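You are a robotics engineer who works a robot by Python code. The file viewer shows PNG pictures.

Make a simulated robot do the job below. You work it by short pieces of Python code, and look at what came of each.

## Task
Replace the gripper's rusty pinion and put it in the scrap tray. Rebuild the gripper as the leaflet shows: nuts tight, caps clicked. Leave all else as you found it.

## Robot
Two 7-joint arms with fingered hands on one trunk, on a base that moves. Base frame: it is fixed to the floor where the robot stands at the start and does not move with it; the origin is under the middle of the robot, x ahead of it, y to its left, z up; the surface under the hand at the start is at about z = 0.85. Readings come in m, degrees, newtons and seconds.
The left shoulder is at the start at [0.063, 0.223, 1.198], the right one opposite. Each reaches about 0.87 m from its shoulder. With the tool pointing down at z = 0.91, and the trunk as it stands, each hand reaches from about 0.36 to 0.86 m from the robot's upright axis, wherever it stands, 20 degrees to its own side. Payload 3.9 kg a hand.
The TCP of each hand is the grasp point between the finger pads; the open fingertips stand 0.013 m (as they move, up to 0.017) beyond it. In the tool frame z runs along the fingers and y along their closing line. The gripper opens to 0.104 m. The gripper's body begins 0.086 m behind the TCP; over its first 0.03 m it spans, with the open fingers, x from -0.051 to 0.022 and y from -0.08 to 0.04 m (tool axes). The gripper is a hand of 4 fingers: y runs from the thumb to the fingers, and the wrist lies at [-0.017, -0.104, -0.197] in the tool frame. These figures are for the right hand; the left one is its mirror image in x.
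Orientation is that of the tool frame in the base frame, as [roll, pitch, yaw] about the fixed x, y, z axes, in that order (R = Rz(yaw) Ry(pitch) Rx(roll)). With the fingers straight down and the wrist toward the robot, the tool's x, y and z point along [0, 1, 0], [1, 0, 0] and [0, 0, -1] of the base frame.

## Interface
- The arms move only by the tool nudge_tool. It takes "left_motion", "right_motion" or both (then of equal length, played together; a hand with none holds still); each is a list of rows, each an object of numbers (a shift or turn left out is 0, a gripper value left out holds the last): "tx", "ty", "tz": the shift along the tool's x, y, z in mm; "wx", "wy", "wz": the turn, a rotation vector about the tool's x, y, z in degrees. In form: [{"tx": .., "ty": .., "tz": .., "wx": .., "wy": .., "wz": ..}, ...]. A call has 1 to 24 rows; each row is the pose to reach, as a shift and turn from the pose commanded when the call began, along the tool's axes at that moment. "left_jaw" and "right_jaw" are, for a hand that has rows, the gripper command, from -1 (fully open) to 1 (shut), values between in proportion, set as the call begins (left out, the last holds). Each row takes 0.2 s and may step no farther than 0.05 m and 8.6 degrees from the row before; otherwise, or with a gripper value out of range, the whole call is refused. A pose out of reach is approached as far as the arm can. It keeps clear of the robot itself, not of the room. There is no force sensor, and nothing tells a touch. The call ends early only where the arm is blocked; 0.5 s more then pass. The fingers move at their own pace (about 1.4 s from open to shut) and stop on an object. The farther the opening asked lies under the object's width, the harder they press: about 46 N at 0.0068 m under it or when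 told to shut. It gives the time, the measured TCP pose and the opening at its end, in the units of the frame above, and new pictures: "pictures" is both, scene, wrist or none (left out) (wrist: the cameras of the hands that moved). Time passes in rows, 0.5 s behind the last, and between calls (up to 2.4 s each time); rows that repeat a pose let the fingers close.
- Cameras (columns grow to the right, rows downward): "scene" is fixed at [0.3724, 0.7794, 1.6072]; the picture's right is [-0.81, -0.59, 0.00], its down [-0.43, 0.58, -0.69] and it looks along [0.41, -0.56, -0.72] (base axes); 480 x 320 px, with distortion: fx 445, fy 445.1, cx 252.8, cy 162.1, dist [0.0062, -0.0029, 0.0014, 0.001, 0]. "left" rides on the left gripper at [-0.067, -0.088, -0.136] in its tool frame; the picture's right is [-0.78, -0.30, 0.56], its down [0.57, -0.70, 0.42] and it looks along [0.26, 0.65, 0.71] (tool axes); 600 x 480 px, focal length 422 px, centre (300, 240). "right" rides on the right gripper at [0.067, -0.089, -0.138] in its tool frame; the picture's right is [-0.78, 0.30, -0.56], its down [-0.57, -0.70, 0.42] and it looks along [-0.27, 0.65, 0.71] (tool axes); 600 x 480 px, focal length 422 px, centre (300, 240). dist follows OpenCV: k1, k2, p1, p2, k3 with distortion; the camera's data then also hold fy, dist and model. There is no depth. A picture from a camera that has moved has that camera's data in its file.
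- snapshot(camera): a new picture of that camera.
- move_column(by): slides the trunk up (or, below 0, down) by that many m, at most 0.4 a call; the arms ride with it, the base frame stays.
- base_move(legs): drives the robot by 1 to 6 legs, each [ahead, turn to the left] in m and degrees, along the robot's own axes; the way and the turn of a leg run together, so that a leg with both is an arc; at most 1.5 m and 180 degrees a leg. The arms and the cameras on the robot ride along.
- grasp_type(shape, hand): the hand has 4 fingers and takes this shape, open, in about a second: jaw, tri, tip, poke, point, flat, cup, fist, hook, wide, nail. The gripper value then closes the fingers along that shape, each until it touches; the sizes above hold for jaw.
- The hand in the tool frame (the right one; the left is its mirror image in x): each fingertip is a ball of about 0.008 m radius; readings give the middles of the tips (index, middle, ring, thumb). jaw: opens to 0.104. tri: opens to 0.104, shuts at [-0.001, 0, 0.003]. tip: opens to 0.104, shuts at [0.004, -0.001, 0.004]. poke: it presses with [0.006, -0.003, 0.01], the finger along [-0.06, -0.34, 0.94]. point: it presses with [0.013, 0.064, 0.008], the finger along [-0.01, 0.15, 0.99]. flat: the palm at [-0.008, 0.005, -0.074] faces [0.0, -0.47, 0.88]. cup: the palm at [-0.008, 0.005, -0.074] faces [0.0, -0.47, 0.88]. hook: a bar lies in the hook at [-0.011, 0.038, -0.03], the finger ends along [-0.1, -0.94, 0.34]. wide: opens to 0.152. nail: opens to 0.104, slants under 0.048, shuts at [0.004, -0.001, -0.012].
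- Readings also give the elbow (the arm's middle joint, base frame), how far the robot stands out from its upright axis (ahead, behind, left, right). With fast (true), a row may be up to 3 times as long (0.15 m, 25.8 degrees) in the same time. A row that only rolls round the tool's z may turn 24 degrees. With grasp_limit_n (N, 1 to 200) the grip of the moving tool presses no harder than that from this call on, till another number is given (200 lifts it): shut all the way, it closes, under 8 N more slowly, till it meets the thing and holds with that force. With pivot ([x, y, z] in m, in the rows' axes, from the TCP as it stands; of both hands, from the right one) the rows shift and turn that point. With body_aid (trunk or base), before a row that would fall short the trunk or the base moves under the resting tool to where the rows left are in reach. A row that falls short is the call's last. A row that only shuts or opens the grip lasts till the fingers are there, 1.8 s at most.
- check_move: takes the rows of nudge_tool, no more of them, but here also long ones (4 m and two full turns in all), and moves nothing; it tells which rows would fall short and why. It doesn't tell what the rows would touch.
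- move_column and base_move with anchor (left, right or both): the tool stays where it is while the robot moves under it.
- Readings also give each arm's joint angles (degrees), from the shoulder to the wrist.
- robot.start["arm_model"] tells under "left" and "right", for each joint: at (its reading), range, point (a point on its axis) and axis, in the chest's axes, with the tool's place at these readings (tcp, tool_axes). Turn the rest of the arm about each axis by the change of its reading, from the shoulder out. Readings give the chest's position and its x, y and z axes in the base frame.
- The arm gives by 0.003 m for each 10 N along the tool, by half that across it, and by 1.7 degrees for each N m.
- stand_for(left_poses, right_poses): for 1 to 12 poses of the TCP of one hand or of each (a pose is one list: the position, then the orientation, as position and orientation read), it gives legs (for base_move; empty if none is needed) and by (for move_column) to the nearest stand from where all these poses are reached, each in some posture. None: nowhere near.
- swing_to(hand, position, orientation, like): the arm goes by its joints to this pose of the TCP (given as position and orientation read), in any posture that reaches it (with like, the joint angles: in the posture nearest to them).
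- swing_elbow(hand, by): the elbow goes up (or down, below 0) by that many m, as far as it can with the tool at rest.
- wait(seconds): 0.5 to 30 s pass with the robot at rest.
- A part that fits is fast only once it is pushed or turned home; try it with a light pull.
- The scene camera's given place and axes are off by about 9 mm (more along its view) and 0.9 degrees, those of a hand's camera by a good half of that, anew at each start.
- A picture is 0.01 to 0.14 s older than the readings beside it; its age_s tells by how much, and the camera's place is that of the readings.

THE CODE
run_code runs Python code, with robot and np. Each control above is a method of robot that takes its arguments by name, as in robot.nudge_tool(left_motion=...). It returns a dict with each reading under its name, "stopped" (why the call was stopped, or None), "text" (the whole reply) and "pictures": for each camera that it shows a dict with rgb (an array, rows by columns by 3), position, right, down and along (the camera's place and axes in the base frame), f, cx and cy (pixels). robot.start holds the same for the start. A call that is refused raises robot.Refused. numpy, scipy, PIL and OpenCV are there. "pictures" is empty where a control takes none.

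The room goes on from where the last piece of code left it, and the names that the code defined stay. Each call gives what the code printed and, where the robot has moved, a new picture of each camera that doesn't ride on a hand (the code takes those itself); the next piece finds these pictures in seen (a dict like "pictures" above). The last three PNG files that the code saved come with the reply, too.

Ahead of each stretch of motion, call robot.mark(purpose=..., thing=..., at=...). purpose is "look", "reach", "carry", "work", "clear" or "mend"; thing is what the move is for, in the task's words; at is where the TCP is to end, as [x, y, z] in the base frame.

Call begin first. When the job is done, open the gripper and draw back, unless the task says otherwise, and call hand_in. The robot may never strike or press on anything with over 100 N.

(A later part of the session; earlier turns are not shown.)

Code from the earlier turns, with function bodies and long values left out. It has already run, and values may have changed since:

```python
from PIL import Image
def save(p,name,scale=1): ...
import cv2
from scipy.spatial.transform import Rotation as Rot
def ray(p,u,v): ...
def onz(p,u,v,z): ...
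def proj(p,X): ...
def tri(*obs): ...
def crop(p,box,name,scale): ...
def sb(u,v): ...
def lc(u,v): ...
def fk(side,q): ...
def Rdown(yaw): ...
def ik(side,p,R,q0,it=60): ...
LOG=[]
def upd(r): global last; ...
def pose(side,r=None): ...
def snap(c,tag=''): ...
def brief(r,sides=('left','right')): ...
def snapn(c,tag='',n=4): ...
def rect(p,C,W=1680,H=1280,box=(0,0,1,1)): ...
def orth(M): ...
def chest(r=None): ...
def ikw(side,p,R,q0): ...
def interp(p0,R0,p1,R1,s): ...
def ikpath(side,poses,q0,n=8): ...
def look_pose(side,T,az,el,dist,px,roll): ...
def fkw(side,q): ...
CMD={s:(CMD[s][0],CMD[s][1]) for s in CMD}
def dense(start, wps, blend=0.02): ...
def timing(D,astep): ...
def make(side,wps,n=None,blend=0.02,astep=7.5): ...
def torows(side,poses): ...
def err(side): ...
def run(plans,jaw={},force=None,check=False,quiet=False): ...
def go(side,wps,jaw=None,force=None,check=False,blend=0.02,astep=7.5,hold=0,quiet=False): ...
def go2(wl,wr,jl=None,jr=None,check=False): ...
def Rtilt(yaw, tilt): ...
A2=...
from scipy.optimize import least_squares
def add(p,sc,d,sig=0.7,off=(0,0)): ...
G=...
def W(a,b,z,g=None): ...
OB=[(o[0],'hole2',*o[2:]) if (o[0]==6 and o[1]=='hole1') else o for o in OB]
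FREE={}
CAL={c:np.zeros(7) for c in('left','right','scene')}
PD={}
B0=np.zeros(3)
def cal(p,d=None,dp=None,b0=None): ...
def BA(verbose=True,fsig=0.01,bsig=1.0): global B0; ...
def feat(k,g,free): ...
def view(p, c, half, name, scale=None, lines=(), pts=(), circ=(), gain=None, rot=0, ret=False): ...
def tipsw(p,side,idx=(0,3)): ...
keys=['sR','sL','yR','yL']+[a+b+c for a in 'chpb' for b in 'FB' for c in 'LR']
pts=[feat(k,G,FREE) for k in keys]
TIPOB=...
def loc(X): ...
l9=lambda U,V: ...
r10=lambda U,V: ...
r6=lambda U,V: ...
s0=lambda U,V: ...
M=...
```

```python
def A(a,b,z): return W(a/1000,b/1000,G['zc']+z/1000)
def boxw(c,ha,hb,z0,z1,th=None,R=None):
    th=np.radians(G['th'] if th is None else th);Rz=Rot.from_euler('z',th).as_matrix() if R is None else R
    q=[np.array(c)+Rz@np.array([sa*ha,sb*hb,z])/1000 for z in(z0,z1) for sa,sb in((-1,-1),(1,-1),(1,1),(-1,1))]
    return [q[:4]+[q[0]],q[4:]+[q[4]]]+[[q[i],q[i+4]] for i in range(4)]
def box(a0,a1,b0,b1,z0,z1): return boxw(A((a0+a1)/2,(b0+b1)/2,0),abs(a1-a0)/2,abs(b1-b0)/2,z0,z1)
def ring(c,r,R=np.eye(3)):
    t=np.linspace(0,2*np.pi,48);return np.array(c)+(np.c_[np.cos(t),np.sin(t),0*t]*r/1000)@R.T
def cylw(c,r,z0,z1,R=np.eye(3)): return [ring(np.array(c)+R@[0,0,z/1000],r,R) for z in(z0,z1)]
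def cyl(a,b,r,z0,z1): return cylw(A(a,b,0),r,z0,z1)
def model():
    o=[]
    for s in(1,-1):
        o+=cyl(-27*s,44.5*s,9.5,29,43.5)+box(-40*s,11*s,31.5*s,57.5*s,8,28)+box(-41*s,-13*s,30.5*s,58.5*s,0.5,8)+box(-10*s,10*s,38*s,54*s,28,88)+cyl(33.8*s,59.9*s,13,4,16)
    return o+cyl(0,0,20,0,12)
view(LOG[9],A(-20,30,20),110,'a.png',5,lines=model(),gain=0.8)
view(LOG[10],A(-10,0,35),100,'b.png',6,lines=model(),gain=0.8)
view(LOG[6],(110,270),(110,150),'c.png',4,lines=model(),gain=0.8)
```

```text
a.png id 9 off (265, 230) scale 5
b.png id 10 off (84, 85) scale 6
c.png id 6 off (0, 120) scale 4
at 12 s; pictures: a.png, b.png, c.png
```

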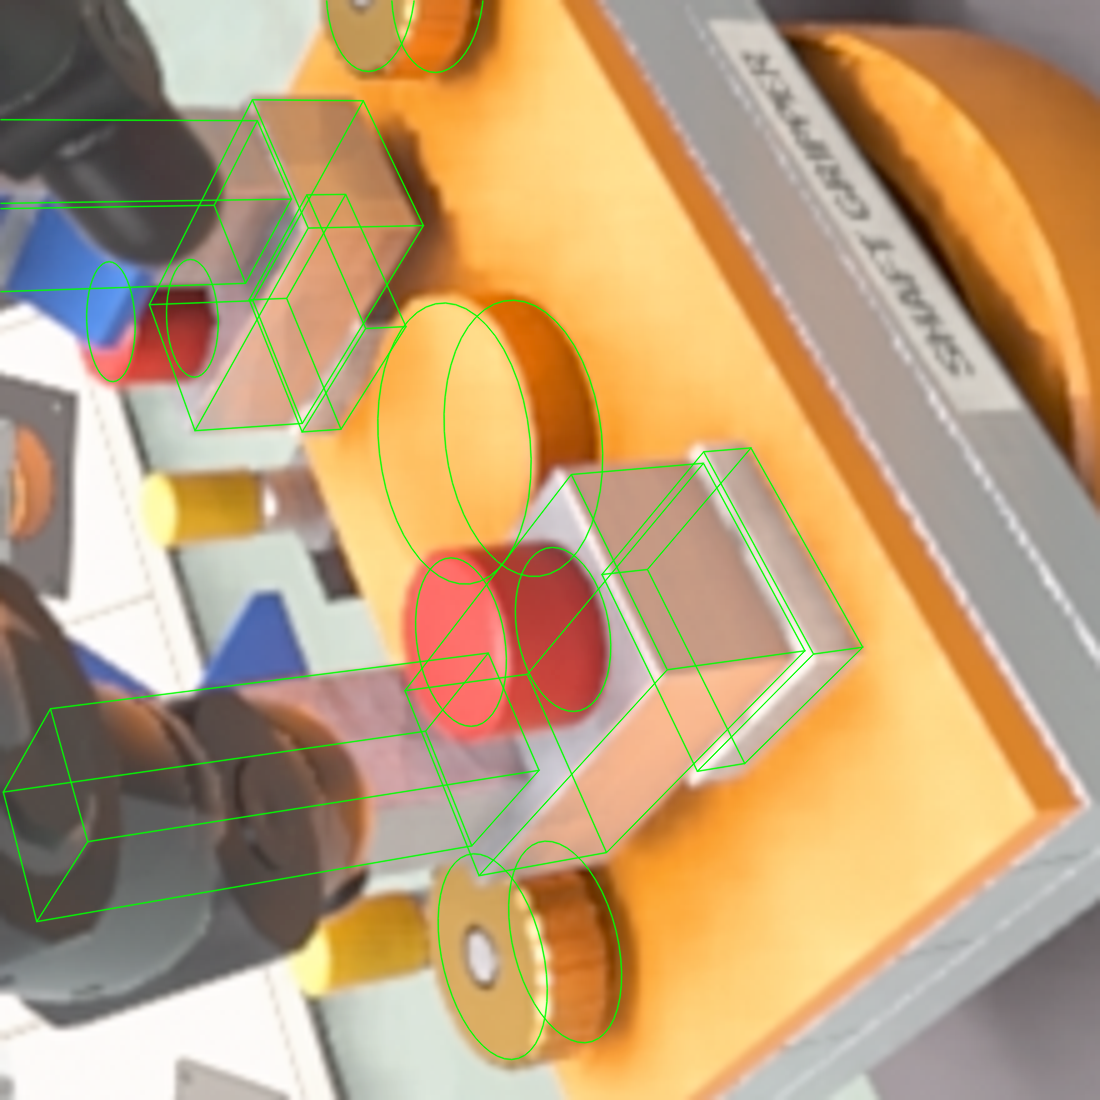

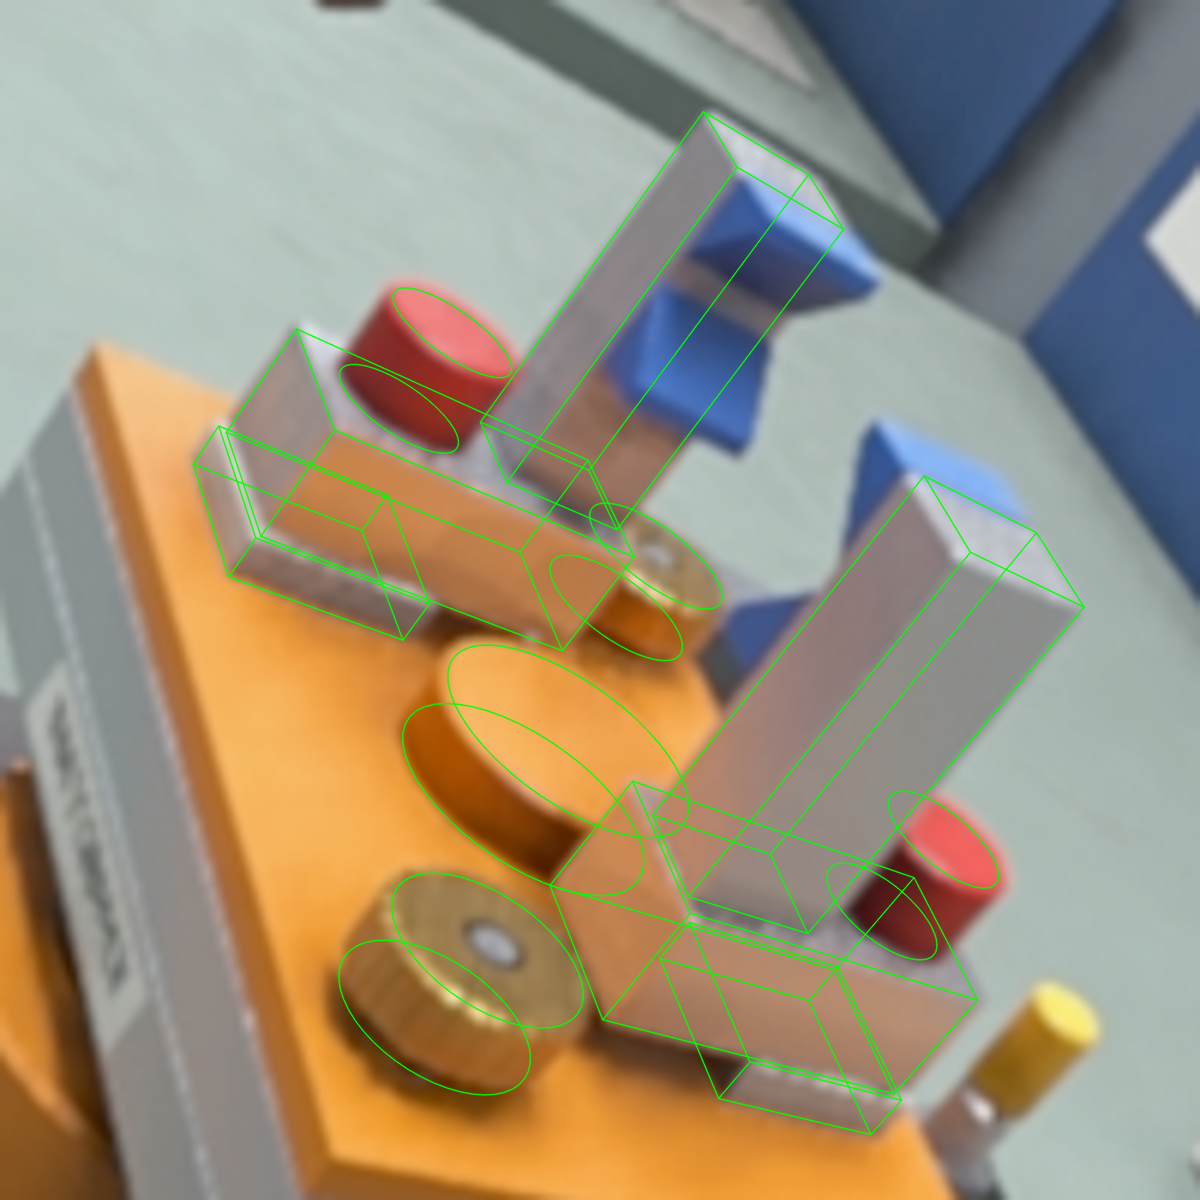

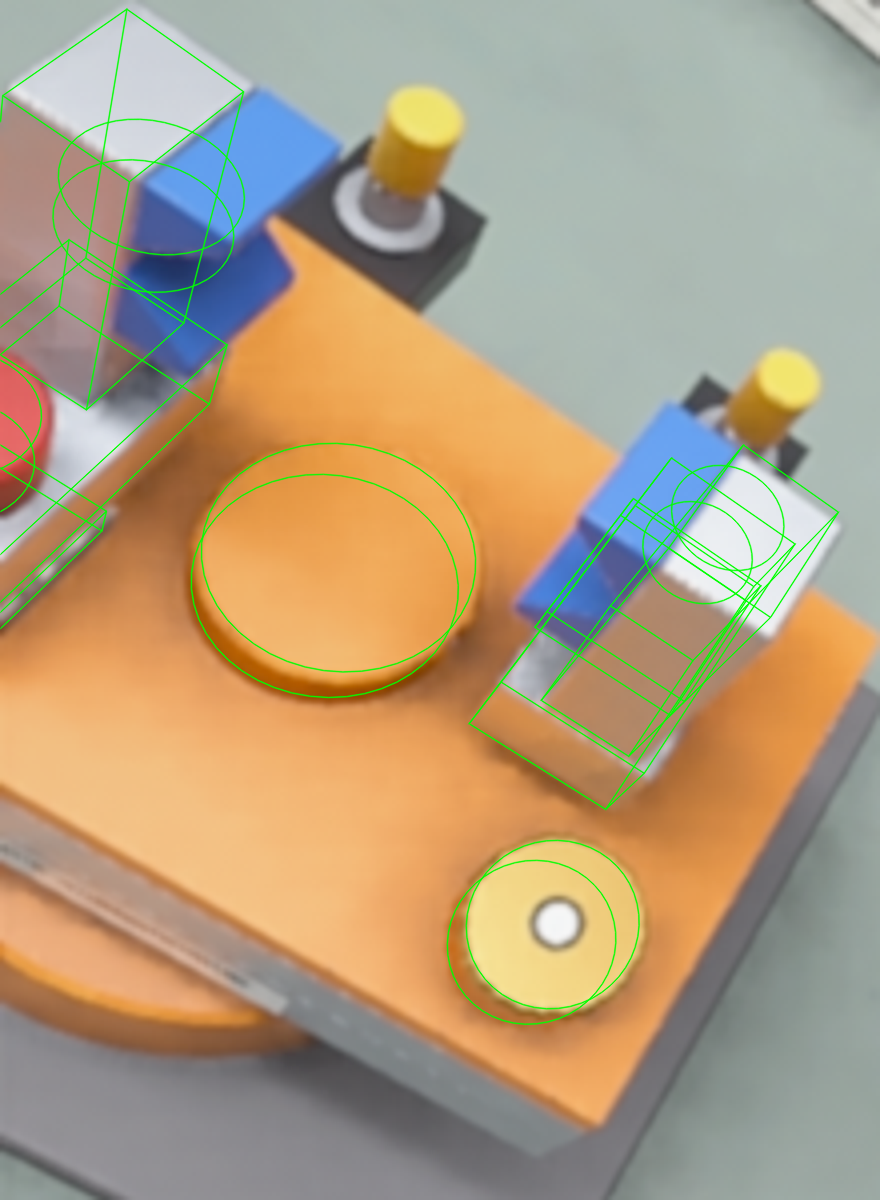

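```python
def pinch(g,side='left'):
    sx=-1 if side=='left' else 1
    I=np.array([sx*(0.007+0.042*g),0.008+0.49*g,0.004]);Tm=np.array([0,-0.009-0.518*g,0.0033])
    y=(I-Tm)/np.linalg.norm(I-Tm);x=np.cross(y,[0,0,1.]);x/=np.linalg.norm(x)
    return (I+Tm)/2,np.c_[x,y,np.cross(x,y)]
def grip(P,yaw,tilt,g,side='left',fr=None):
    m,Rtp=fr or pinch(g,side);R=Rtilt(yaw,tilt)@Rtp.T
    return np.array(P,float)-R@m,R
def J(g): return 1-2*g/0.1035
def up(pr,dz,dx=0,dy=0): return (pr[0]+[dx,dy,dz],pr[1])
def rebase(side,k=1.0):
    e=err(side)[0]/1000;CMD[side]=(CMD[side][0]+k*e,CMD[side][1])
from scipy.spatial import ConvexHull
def hull_sd(H,pts):
    h=ConvexHull(H);return (pts@h.equations[:,:2].T+h.equations[:,2]).max(1)
def redpts(p,c,half=45):
    q=cal(p);u,v=proj(q,c);x0,y0=max(0,int(u-half)),max(0,int(v-half))
    im=p['rgb'][y0:y0+2*half,x0:x0+2*half].astype(np.float32);im=cv2.resize(im,None,fx=4,fy=4,interpolation=cv2.INTER_CUBIC)
    s=(im[...,0]-im[...,1])/(im[...,0]+15)-0.8*np.abs(im[...,1]-im[...,2])/(im[...,0]+15)
    m=(s>0.31).astype(np.uint8);n,lab,st,cen=cv2.connectedComponentsWithStats(m)
    k=1+np.argmin([np.linalg.norm(cen[i]/4+[x0,y0]-[u,v])+(1e3 if st[i,4]<500 else 0) for i in range(1,n)])
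    cs,_=cv2.findContours((lab==k).astype(np.uint8),cv2.RETR_EXTERNAL,cv2.CHAIN_APPROX_NONE);c_=max(cs,key=len)[:,0]
    dark=cv2.dilate((im.max(2)<95).astype(np.uint8)*(lab!=k).astype(np.uint8),np.ones((13,13)))
    c_=c_[dark[c_[:,1],c_[:,0]]==0]
    return (c_[::2]+.5)/4+[x0,y0]
CAPR,CAPH=10.5,15.5
def capfit(pics,c0,free=(0,1,2),size=False):
    # c0: centre of the cap's top
    D=[(cal(p),redpts(p,np.array(c0)-[0,0,0.007])) for p in pics]
    def un(x):
        c=np.array(c0,float);c[list(free)]+=x[:len(free)]/1000
        return c,(CAPR+x[-2],CAPH+x[-1]) if size else (CAPR,CAPH)
    def res(x):
        c,(r_,h)=un(x);X=np.vstack([ring(c,r_-0.7),ring(c-[0,0,0.001],r_),ring(c-[0,0,h/1000],r_)])
        return np.concatenate([hull_sd(proj(q,X).T,pt) for q,pt in D])
    s=least_squares(res,np.zeros(len(free)+2*size),loss='cauchy',f_scale=0.6,diff_step=None);c,rh=un(s.x)
    print('cap top',c,'loc',loc(c),'r,h',np.round(rh,2),'med res',np.median(np.abs(s.fun)).round(2),len(s.fun));return c
cL=capfit([LOG[9],LOG[10]],A(-27,44.5,44),size=True)
print('table z',[tri((cal(LOG[10]),20+78/4,1551/4),(cal(LOG[9]),200+972/4,130+100/4))[0]])
rebase('left');rebase('right')
gCapL=grip(cL-[0,0,0.0042],G['th'],42,0.021)
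print(gCapL[0],Rot.from_matrix(gCapL[1]).as_euler('xyz',degrees=True))
wl=[(gCapL[0]+[-0.016,0,0.02],gCapL[1],0.02),(*gCapL,0.008)]
go('left',wl,check=True)
```

```text
cap top [0.685  0.4621 0.9854] loc [-26.1  44.6  44.3] r,h [10.75 14.36] med res 0.28 369
table z [array([0.6308, 0.3092, 0.851 ])]
[0.6855 0.4622 0.9866] [168.7056 -40.7383  14.9014]
[7] every row is in reach
left fingertips at the last pose, as now bent (base frame): [[0.684, 0.431, 0.983], [0.661, 0.468, 1.028], [0.669, 0.475, 1.046], [0.682, 0.492, 0.98]]
at 12 s; pictures: scene
```

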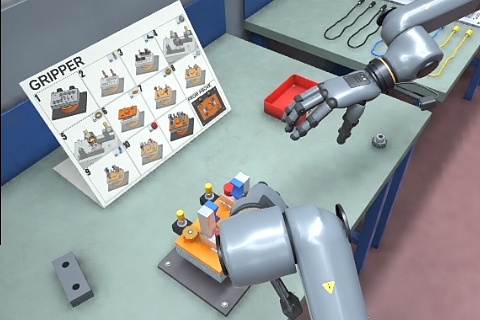

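```python
CAPR,CAPH=10.75,14.6
robot.mark(purpose='reach',thing='near red cap',at=gCapL[0].tolist())
go('left',wl)
def both(tag,n=3):
    return snapn('left',tag,n),snapn('right',tag,n)
pl,pr=both('capL open')
print([t[0] for t in tipsw(pl,'left')],'cap',capfit([pl,pr],cL))
view(pl,cL,110,'a.png',5,lines=cylw(cL,CAPR,0,-CAPH),circ=tipsw(pl,'left'),gain=0.7)
view(pr,cL,110,'b.png',5,lines=cylw(cL,CAPR,0,-CAPH),circ=tipsw(pr,'left'),gain=0.7)
```

```text
t 13.3 left [0.685, 0.4623, 0.986] [169.1, -40.5, 14.7] gap 0.0431 err mm [-0.5  0.1 -0.6] deg [0.2 0.3 0.1] q [-3, 43, 5, 132, 70, -63, -66]
cap top [0.685  0.4625 0.9841] loc [-26.1  45.   43.1] r,h [10.75 14.6 ] med res 0.31 320
[array([0.6849, 0.432 , 0.9816]), array([0.683 , 0.4929, 0.979 ])] cap [0.685  0.4625 0.9841]
a.png id 11 off (182, 217) scale 5
b.png id 12 off (51, 30) scale 5
at 13 s; pictures: scene, a.png, b.png
```

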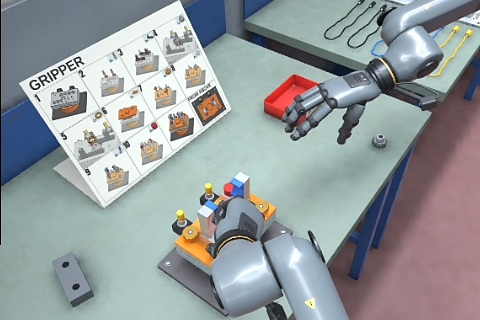

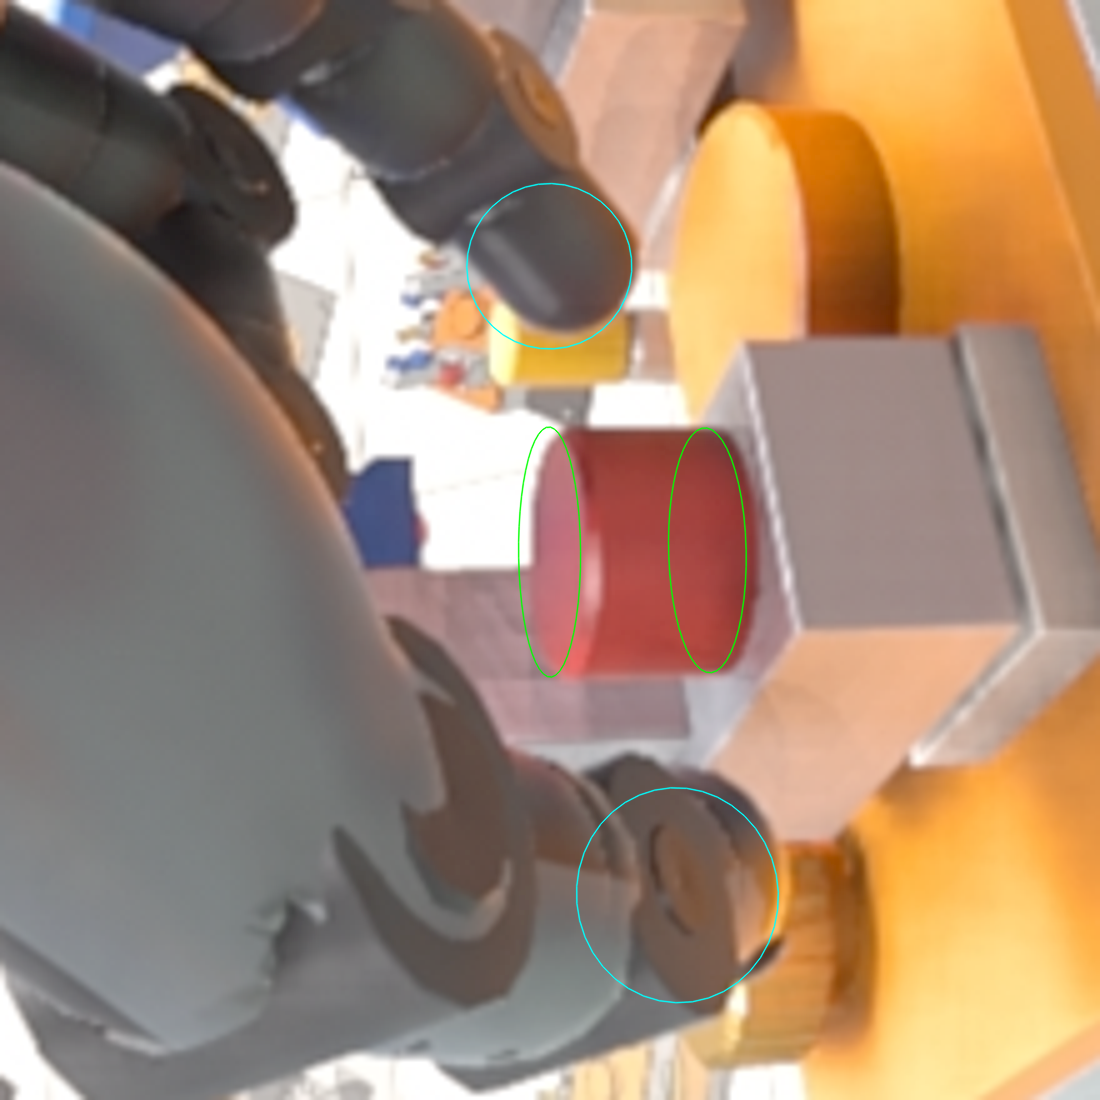

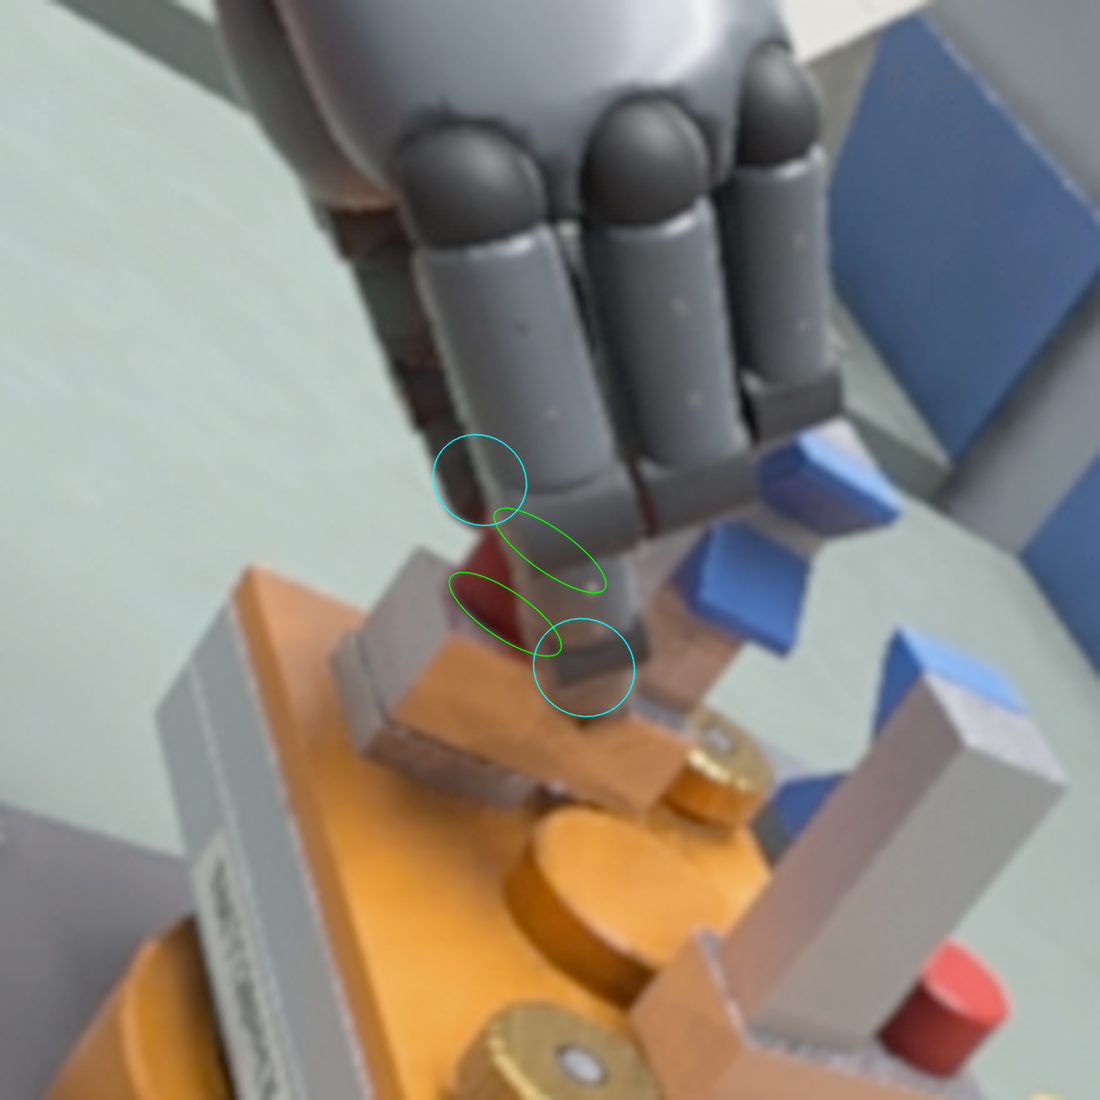

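```python
def setjaw(side,j,force=None,n=1):
    r=run({side:[CMD[side]]*n},{side:j},force);print('  tips',r[side+'_fingertips'][0],r[side+'_fingertips'][3]);return r
robot.mark(purpose='reach',thing='near red cap',at=gCapL[0].tolist())
setjaw('left',1,25)
pl,pr=both('capL closed')
print([t[0] for t in tipsw(pl,'left')],'cap',capfit([pl],cL,free=(1,2)))
view(pl,cL,80,'a.png',6,lines=cylw(cL,CAPR,0,-CAPH),circ=tipsw(pl,'left'),gain=0.7)
view(pr,cL,80,'b.png',6,lines=cylw(cL,CAPR,0,-CAPH),circ=tipsw(pr,'left'),gain=0.7)
```

```text
t 15.9 left [0.6852, 0.4624, 0.9858] [168.9, -40.6, 14.8] gap 0.0126 err mm [-0.3  0.2 -0.8] deg [0.1 0.2 0. ] q [-3, 43, 6, 132, 70, -63, -66]
  tips [-0.0077, 0.0118, 0.0036] [0.0023, -0.0173, 0.002]
cap top [0.685  0.465  0.9852] loc [-26.1  47.4  44.1] r,h [10.75 14.6 ] med res 0.72 164
[array([0.6835, 0.4493, 0.9798]), array([0.686 , 0.4798, 0.9833])] cap [0.685  0.465  0.9852]
a.png id 13 off (211, 247) scale 6
b.png id 14 off (81, 60) scale 6
at 16 s; pictures: scene, a.png, b.png
```

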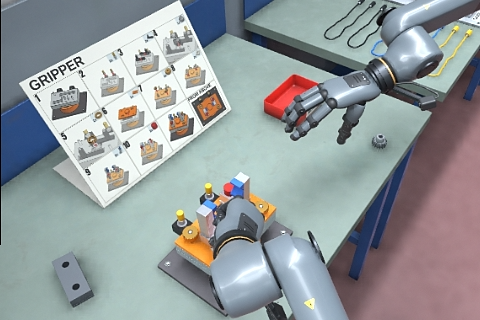

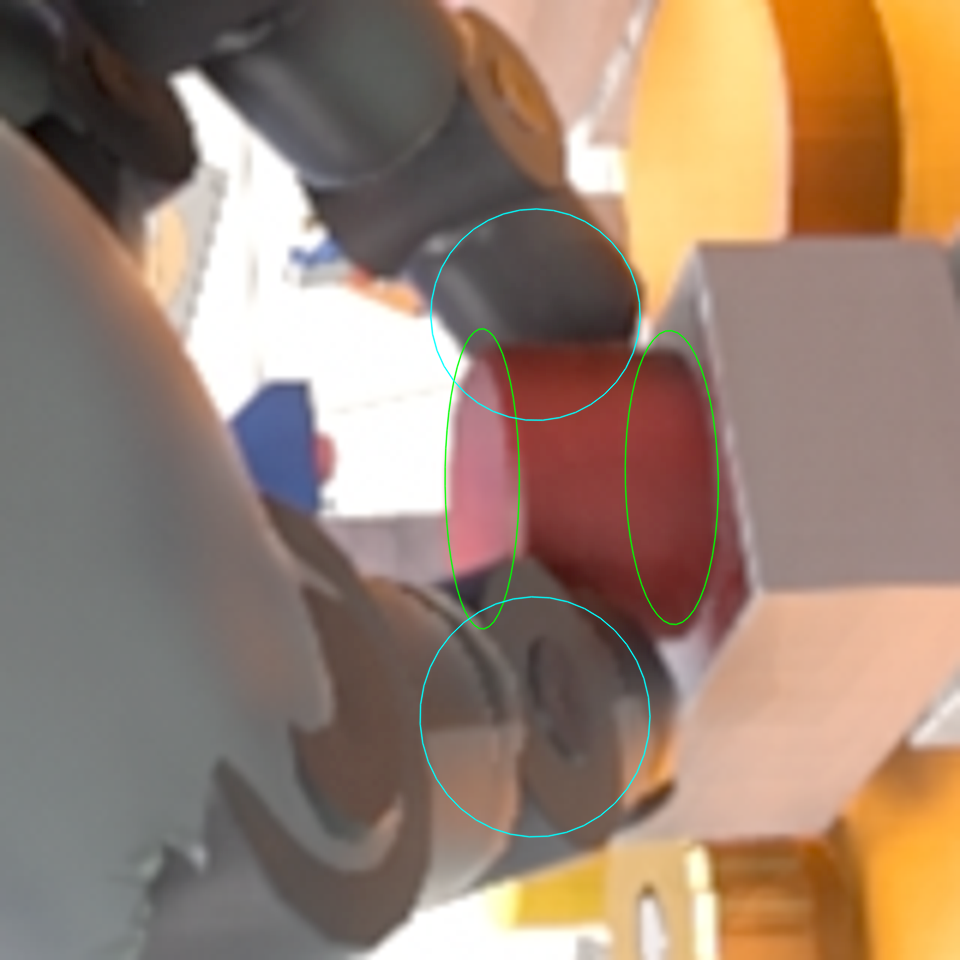

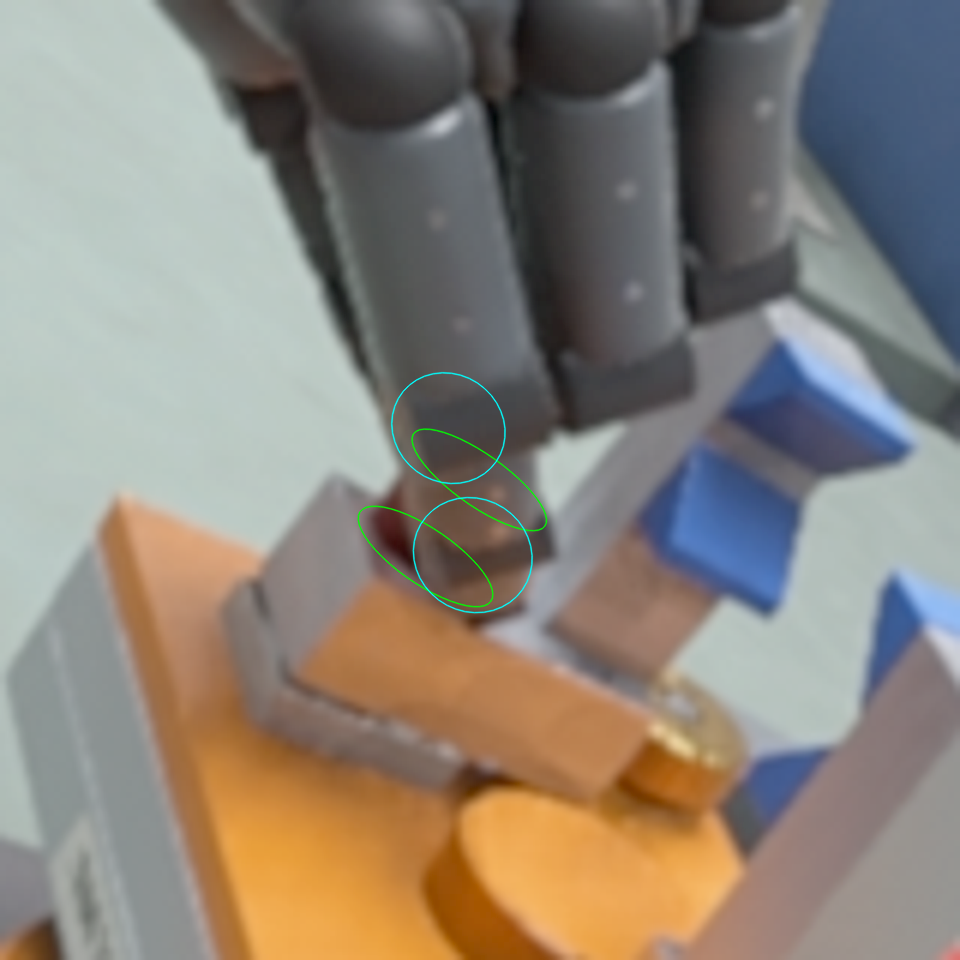

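```python
robot.mark(purpose='work',thing='near red cap',at=up(gCapL,0.016)[0].tolist())
r=go('left',[(*up(gCapL,0.016),0.003)]);print(r['left_fingertips'])
pl,pr=both('capL pulled')
print([t[0] for t in tipsw(pl,'left')])
view(pl,cL+[0,0,0.008],90,'a.png',6,lines=cylw(cL+[0,0.002,0.016],CAPR,0,-CAPH),circ=tipsw(pl,'left'),gain=0.7)
view(pr,cL,80,'b.png',6,lines=cylw(cL+[0,0.002,0.016],CAPR,0,-CAPH),circ=tipsw(pr,'left'),gain=0.7)
```

```text
t 18.3 left [0.6847, 0.4615, 1.0029] [168.9, -40.7, 14.8] gap 0.0154 err mm [-0.8 -0.7  0.3] deg [0.1 0.1 0. ] q [-2, 44, 7, 133, 71, -64, -65]
[[-0.0079, 0.0135, 0.0038], [0.0108, -0.0018, -0.0583], [0.0299, -0.0043, -0.0649], [-0.0001, -0.0192, 0.0022]]
[array([0.6832, 0.4466, 0.9969]), array([0.6836, 0.4803, 0.9984])]
a.png id 15 off (222, 241) scale 6
b.png id 16 off (81, 60) scale 6
at 18 s; pictures: scene, a.png, b.png
```

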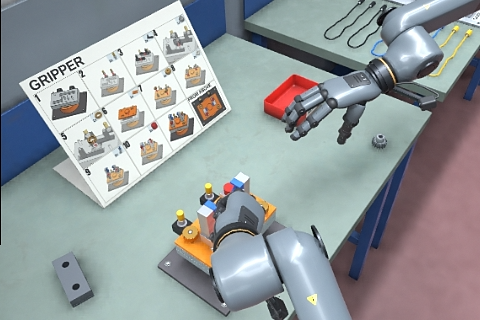

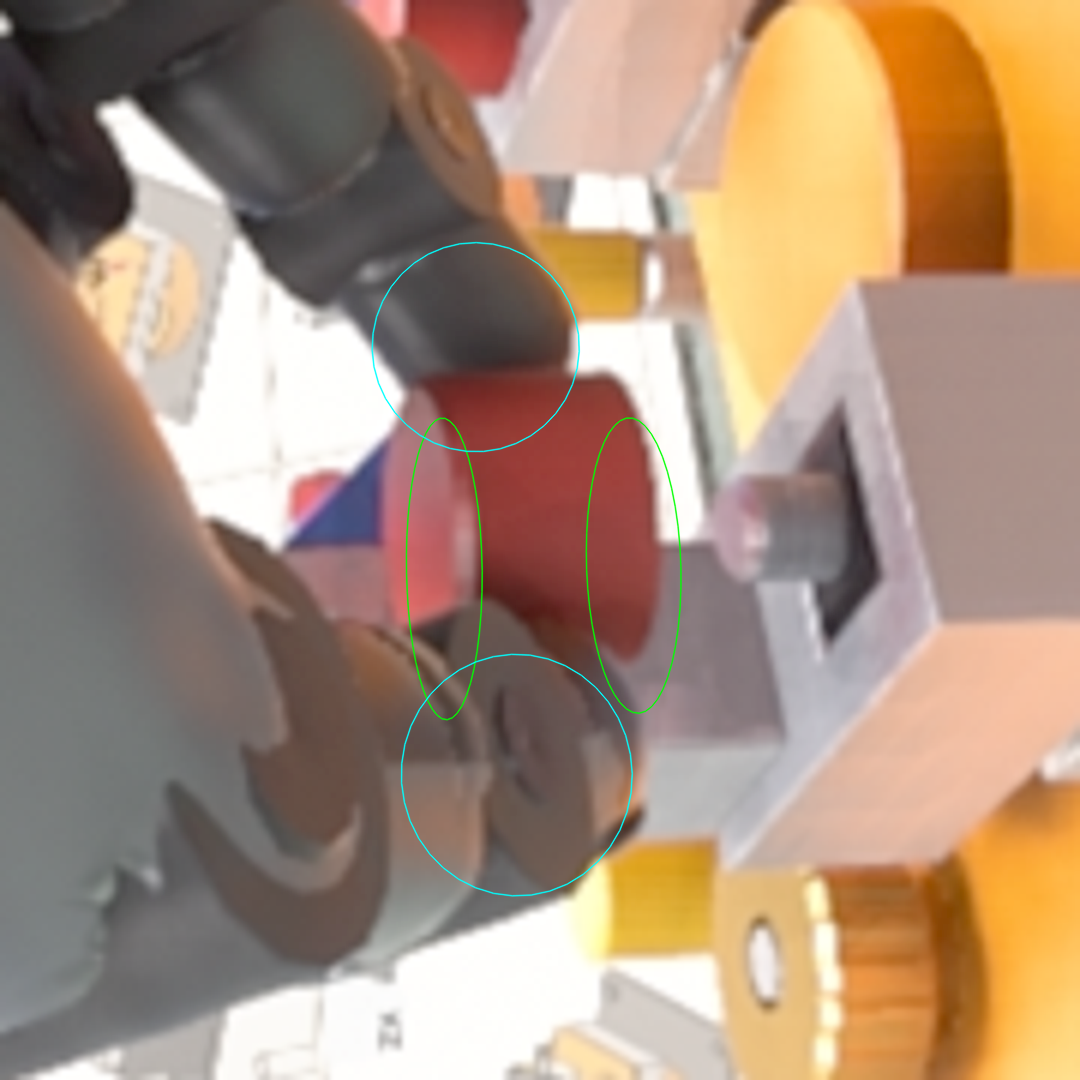

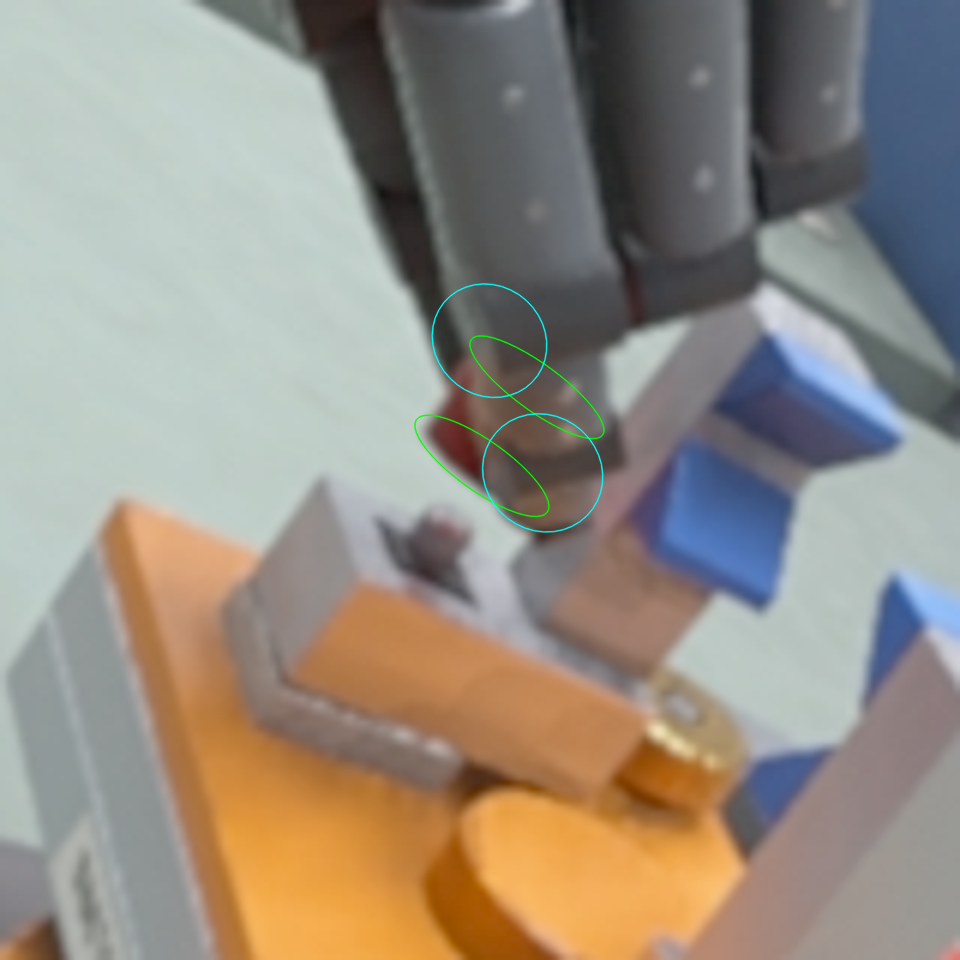

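```python
ZT=0.851
c=capfit([pl],[0.684,0.462,1.002],free=(1,2))
x,R=pose('left');capInHand=R.T@(c-x);print('cap top in tool',capInHand)
def place_pose(Ptop,R,inhand): return (np.array(Ptop)-R@inhand,R)
pCapL=place_pose([0.70,0.65,ZT+CAPH/1000+0.0003],gCapL[1],capInHand);print(pCapL[0])
wl=[([0.675,0.49,1.02],gCapL[1],0.02),([0.69,0.62,0.99],gCapL[1],0.035),(*up(pCapL,0.02),0.03,0.01),(*pCapL,0.007)]
r=go('left',wl,check=True,blend=0.04)
if 'every row is in reach' in r['text']:
    robot.mark(purpose='carry',thing='near red cap',at=pCapL[0].tolist())
    r=go('left',wl,blend=0.04);print(r['left_fingertips'],r['left_elbow'])
    pl,pr=both('capL down')
    ct=np.array([0.70,0.65,ZT+CAPH/1000])
    capfit([pl],ct,free=(1,2))
    view(pl,ct,120,'a.png',4,lines=cylw(ct,CAPR,0,-CAPH),circ=tipsw(pl,'left'),gain=0.7);save(pr,'b.png',2)
```

```text
cap top [0.684  0.4623 1.003 ] loc [-27.   44.8  62. ] r,h [10.75 14.6 ] med res 0.59 186
cap top in tool [-0.0003 -0.0009 -0.0006]
[0.7007 0.6492 0.8658]
[13] every row is in reach
left fingertips at the last pose, as now bent (base frame): [[0.698, 0.634, 0.86], [0.668, 0.654, 0.916], [0.677, 0.66, 0.934], [0.699, 0.667, 0.861]]
t 21.3 left [0.699, 0.6492, 0.8668] [168.9, -40.7, 14.8] gap 0.0154 err mm [-1.7  0.   1. ] deg [0.1 0.1 0. ] q [-3, 41, 18, 97, 90, -70, -107]
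[[-0.0078, 0.012, 0.0036], [0.0107, -0.0033, -0.0582], [0.0299, -0.0043, -0.0649], [0.0014, -0.0189, 0.0029]] [0.2333, 0.6364, 0.9862]
cap top [0.7    0.6496 0.868 ] loc [-12.9 232.1 -73.1] r,h [10.75 14.6 ] med res 0.12 108
a.png id 17 off (175, 212) scale 4
at 21 s; pictures: scene, a.png, b.png
```

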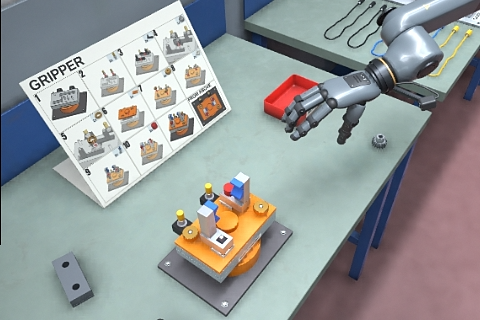

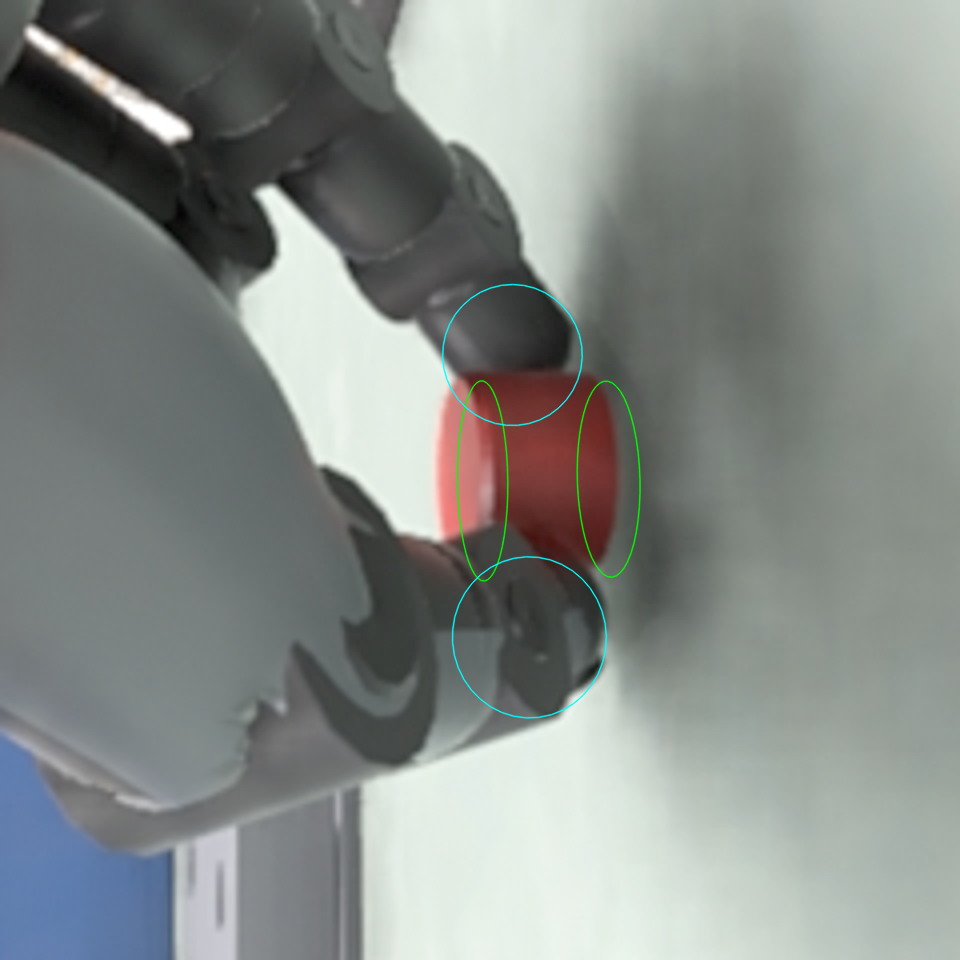

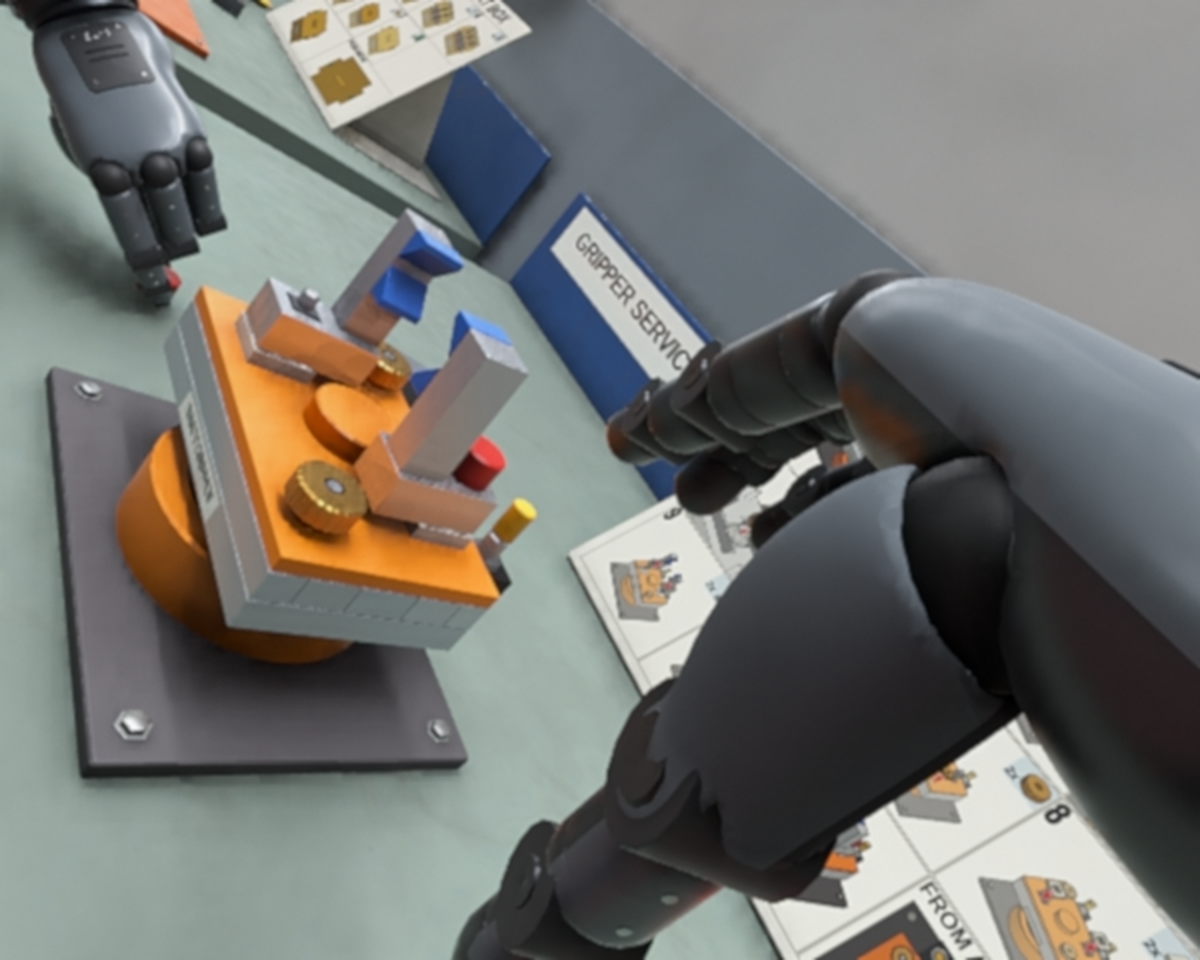

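```python
def pinch(w,side='left'):
    sx=-1 if side=='left' else 1;g=w-0.006
    I=np.array([sx*(0.007+0.042*g),0.006+0.49*g,0.0037]);Tm=np.array([-sx*0.0008,-0.010-0.518*g,0.0027])
    y=(I-Tm)/np.linalg.norm(I-Tm);x=np.cross(y,[0,0,1.]);x/=np.linalg.norm(x)
    m=(I+Tm)/2;m[1]=-0.0018
    return m,np.c_[x,y,np.cross(x,y)]
robot.mark(purpose='clear',thing='near red cap',at=pCapL[0].tolist())
setjaw('left',J(0.038))
pl,pr=both('capL released');PARK={'capL':dict(pose=pCapL,pic=pl['id'])}
print(capfit([pl],[0.70,0.65,ZT+CAPH/1000],free=(1,2)))
view(pl,ct,120,'a.png',4,lines=cylw(ct,CAPR,0,-CAPH),circ=tipsw(pl,'left'),gain=0.7)
cR=A(28,-45,43.6)
view(pr,A(0,0,35),100,'b.png',6,lines=model()+[(x,(255,255,0)) for x in cylw(cR,CAPR,0,-CAPH)],gain=0.8)
```

```text
t 22.7 left [0.6992, 0.6491, 0.8667] [168.9, -40.7, 14.8] gap 0.0374 err mm [-1.5 -0.1  0.9] deg [0.1 0.1 0. ] q [-3, 41, 18, 97, 90, -70, -107]
  tips [-0.0091, 0.026, 0.0039] [0.0, -0.0277, 0.0032]
cap top [0.7    0.6481 0.865 ] loc [-12.9 230.7 -76. ] r,h [10.75 14.6 ] med res 0.24 151
[0.7    0.6481 0.865 ]
a.png id 19 off (175, 212) scale 4
b.png id 20 off (94, 89) scale 6
at 23 s; pictures: scene, a.png, b.png
```

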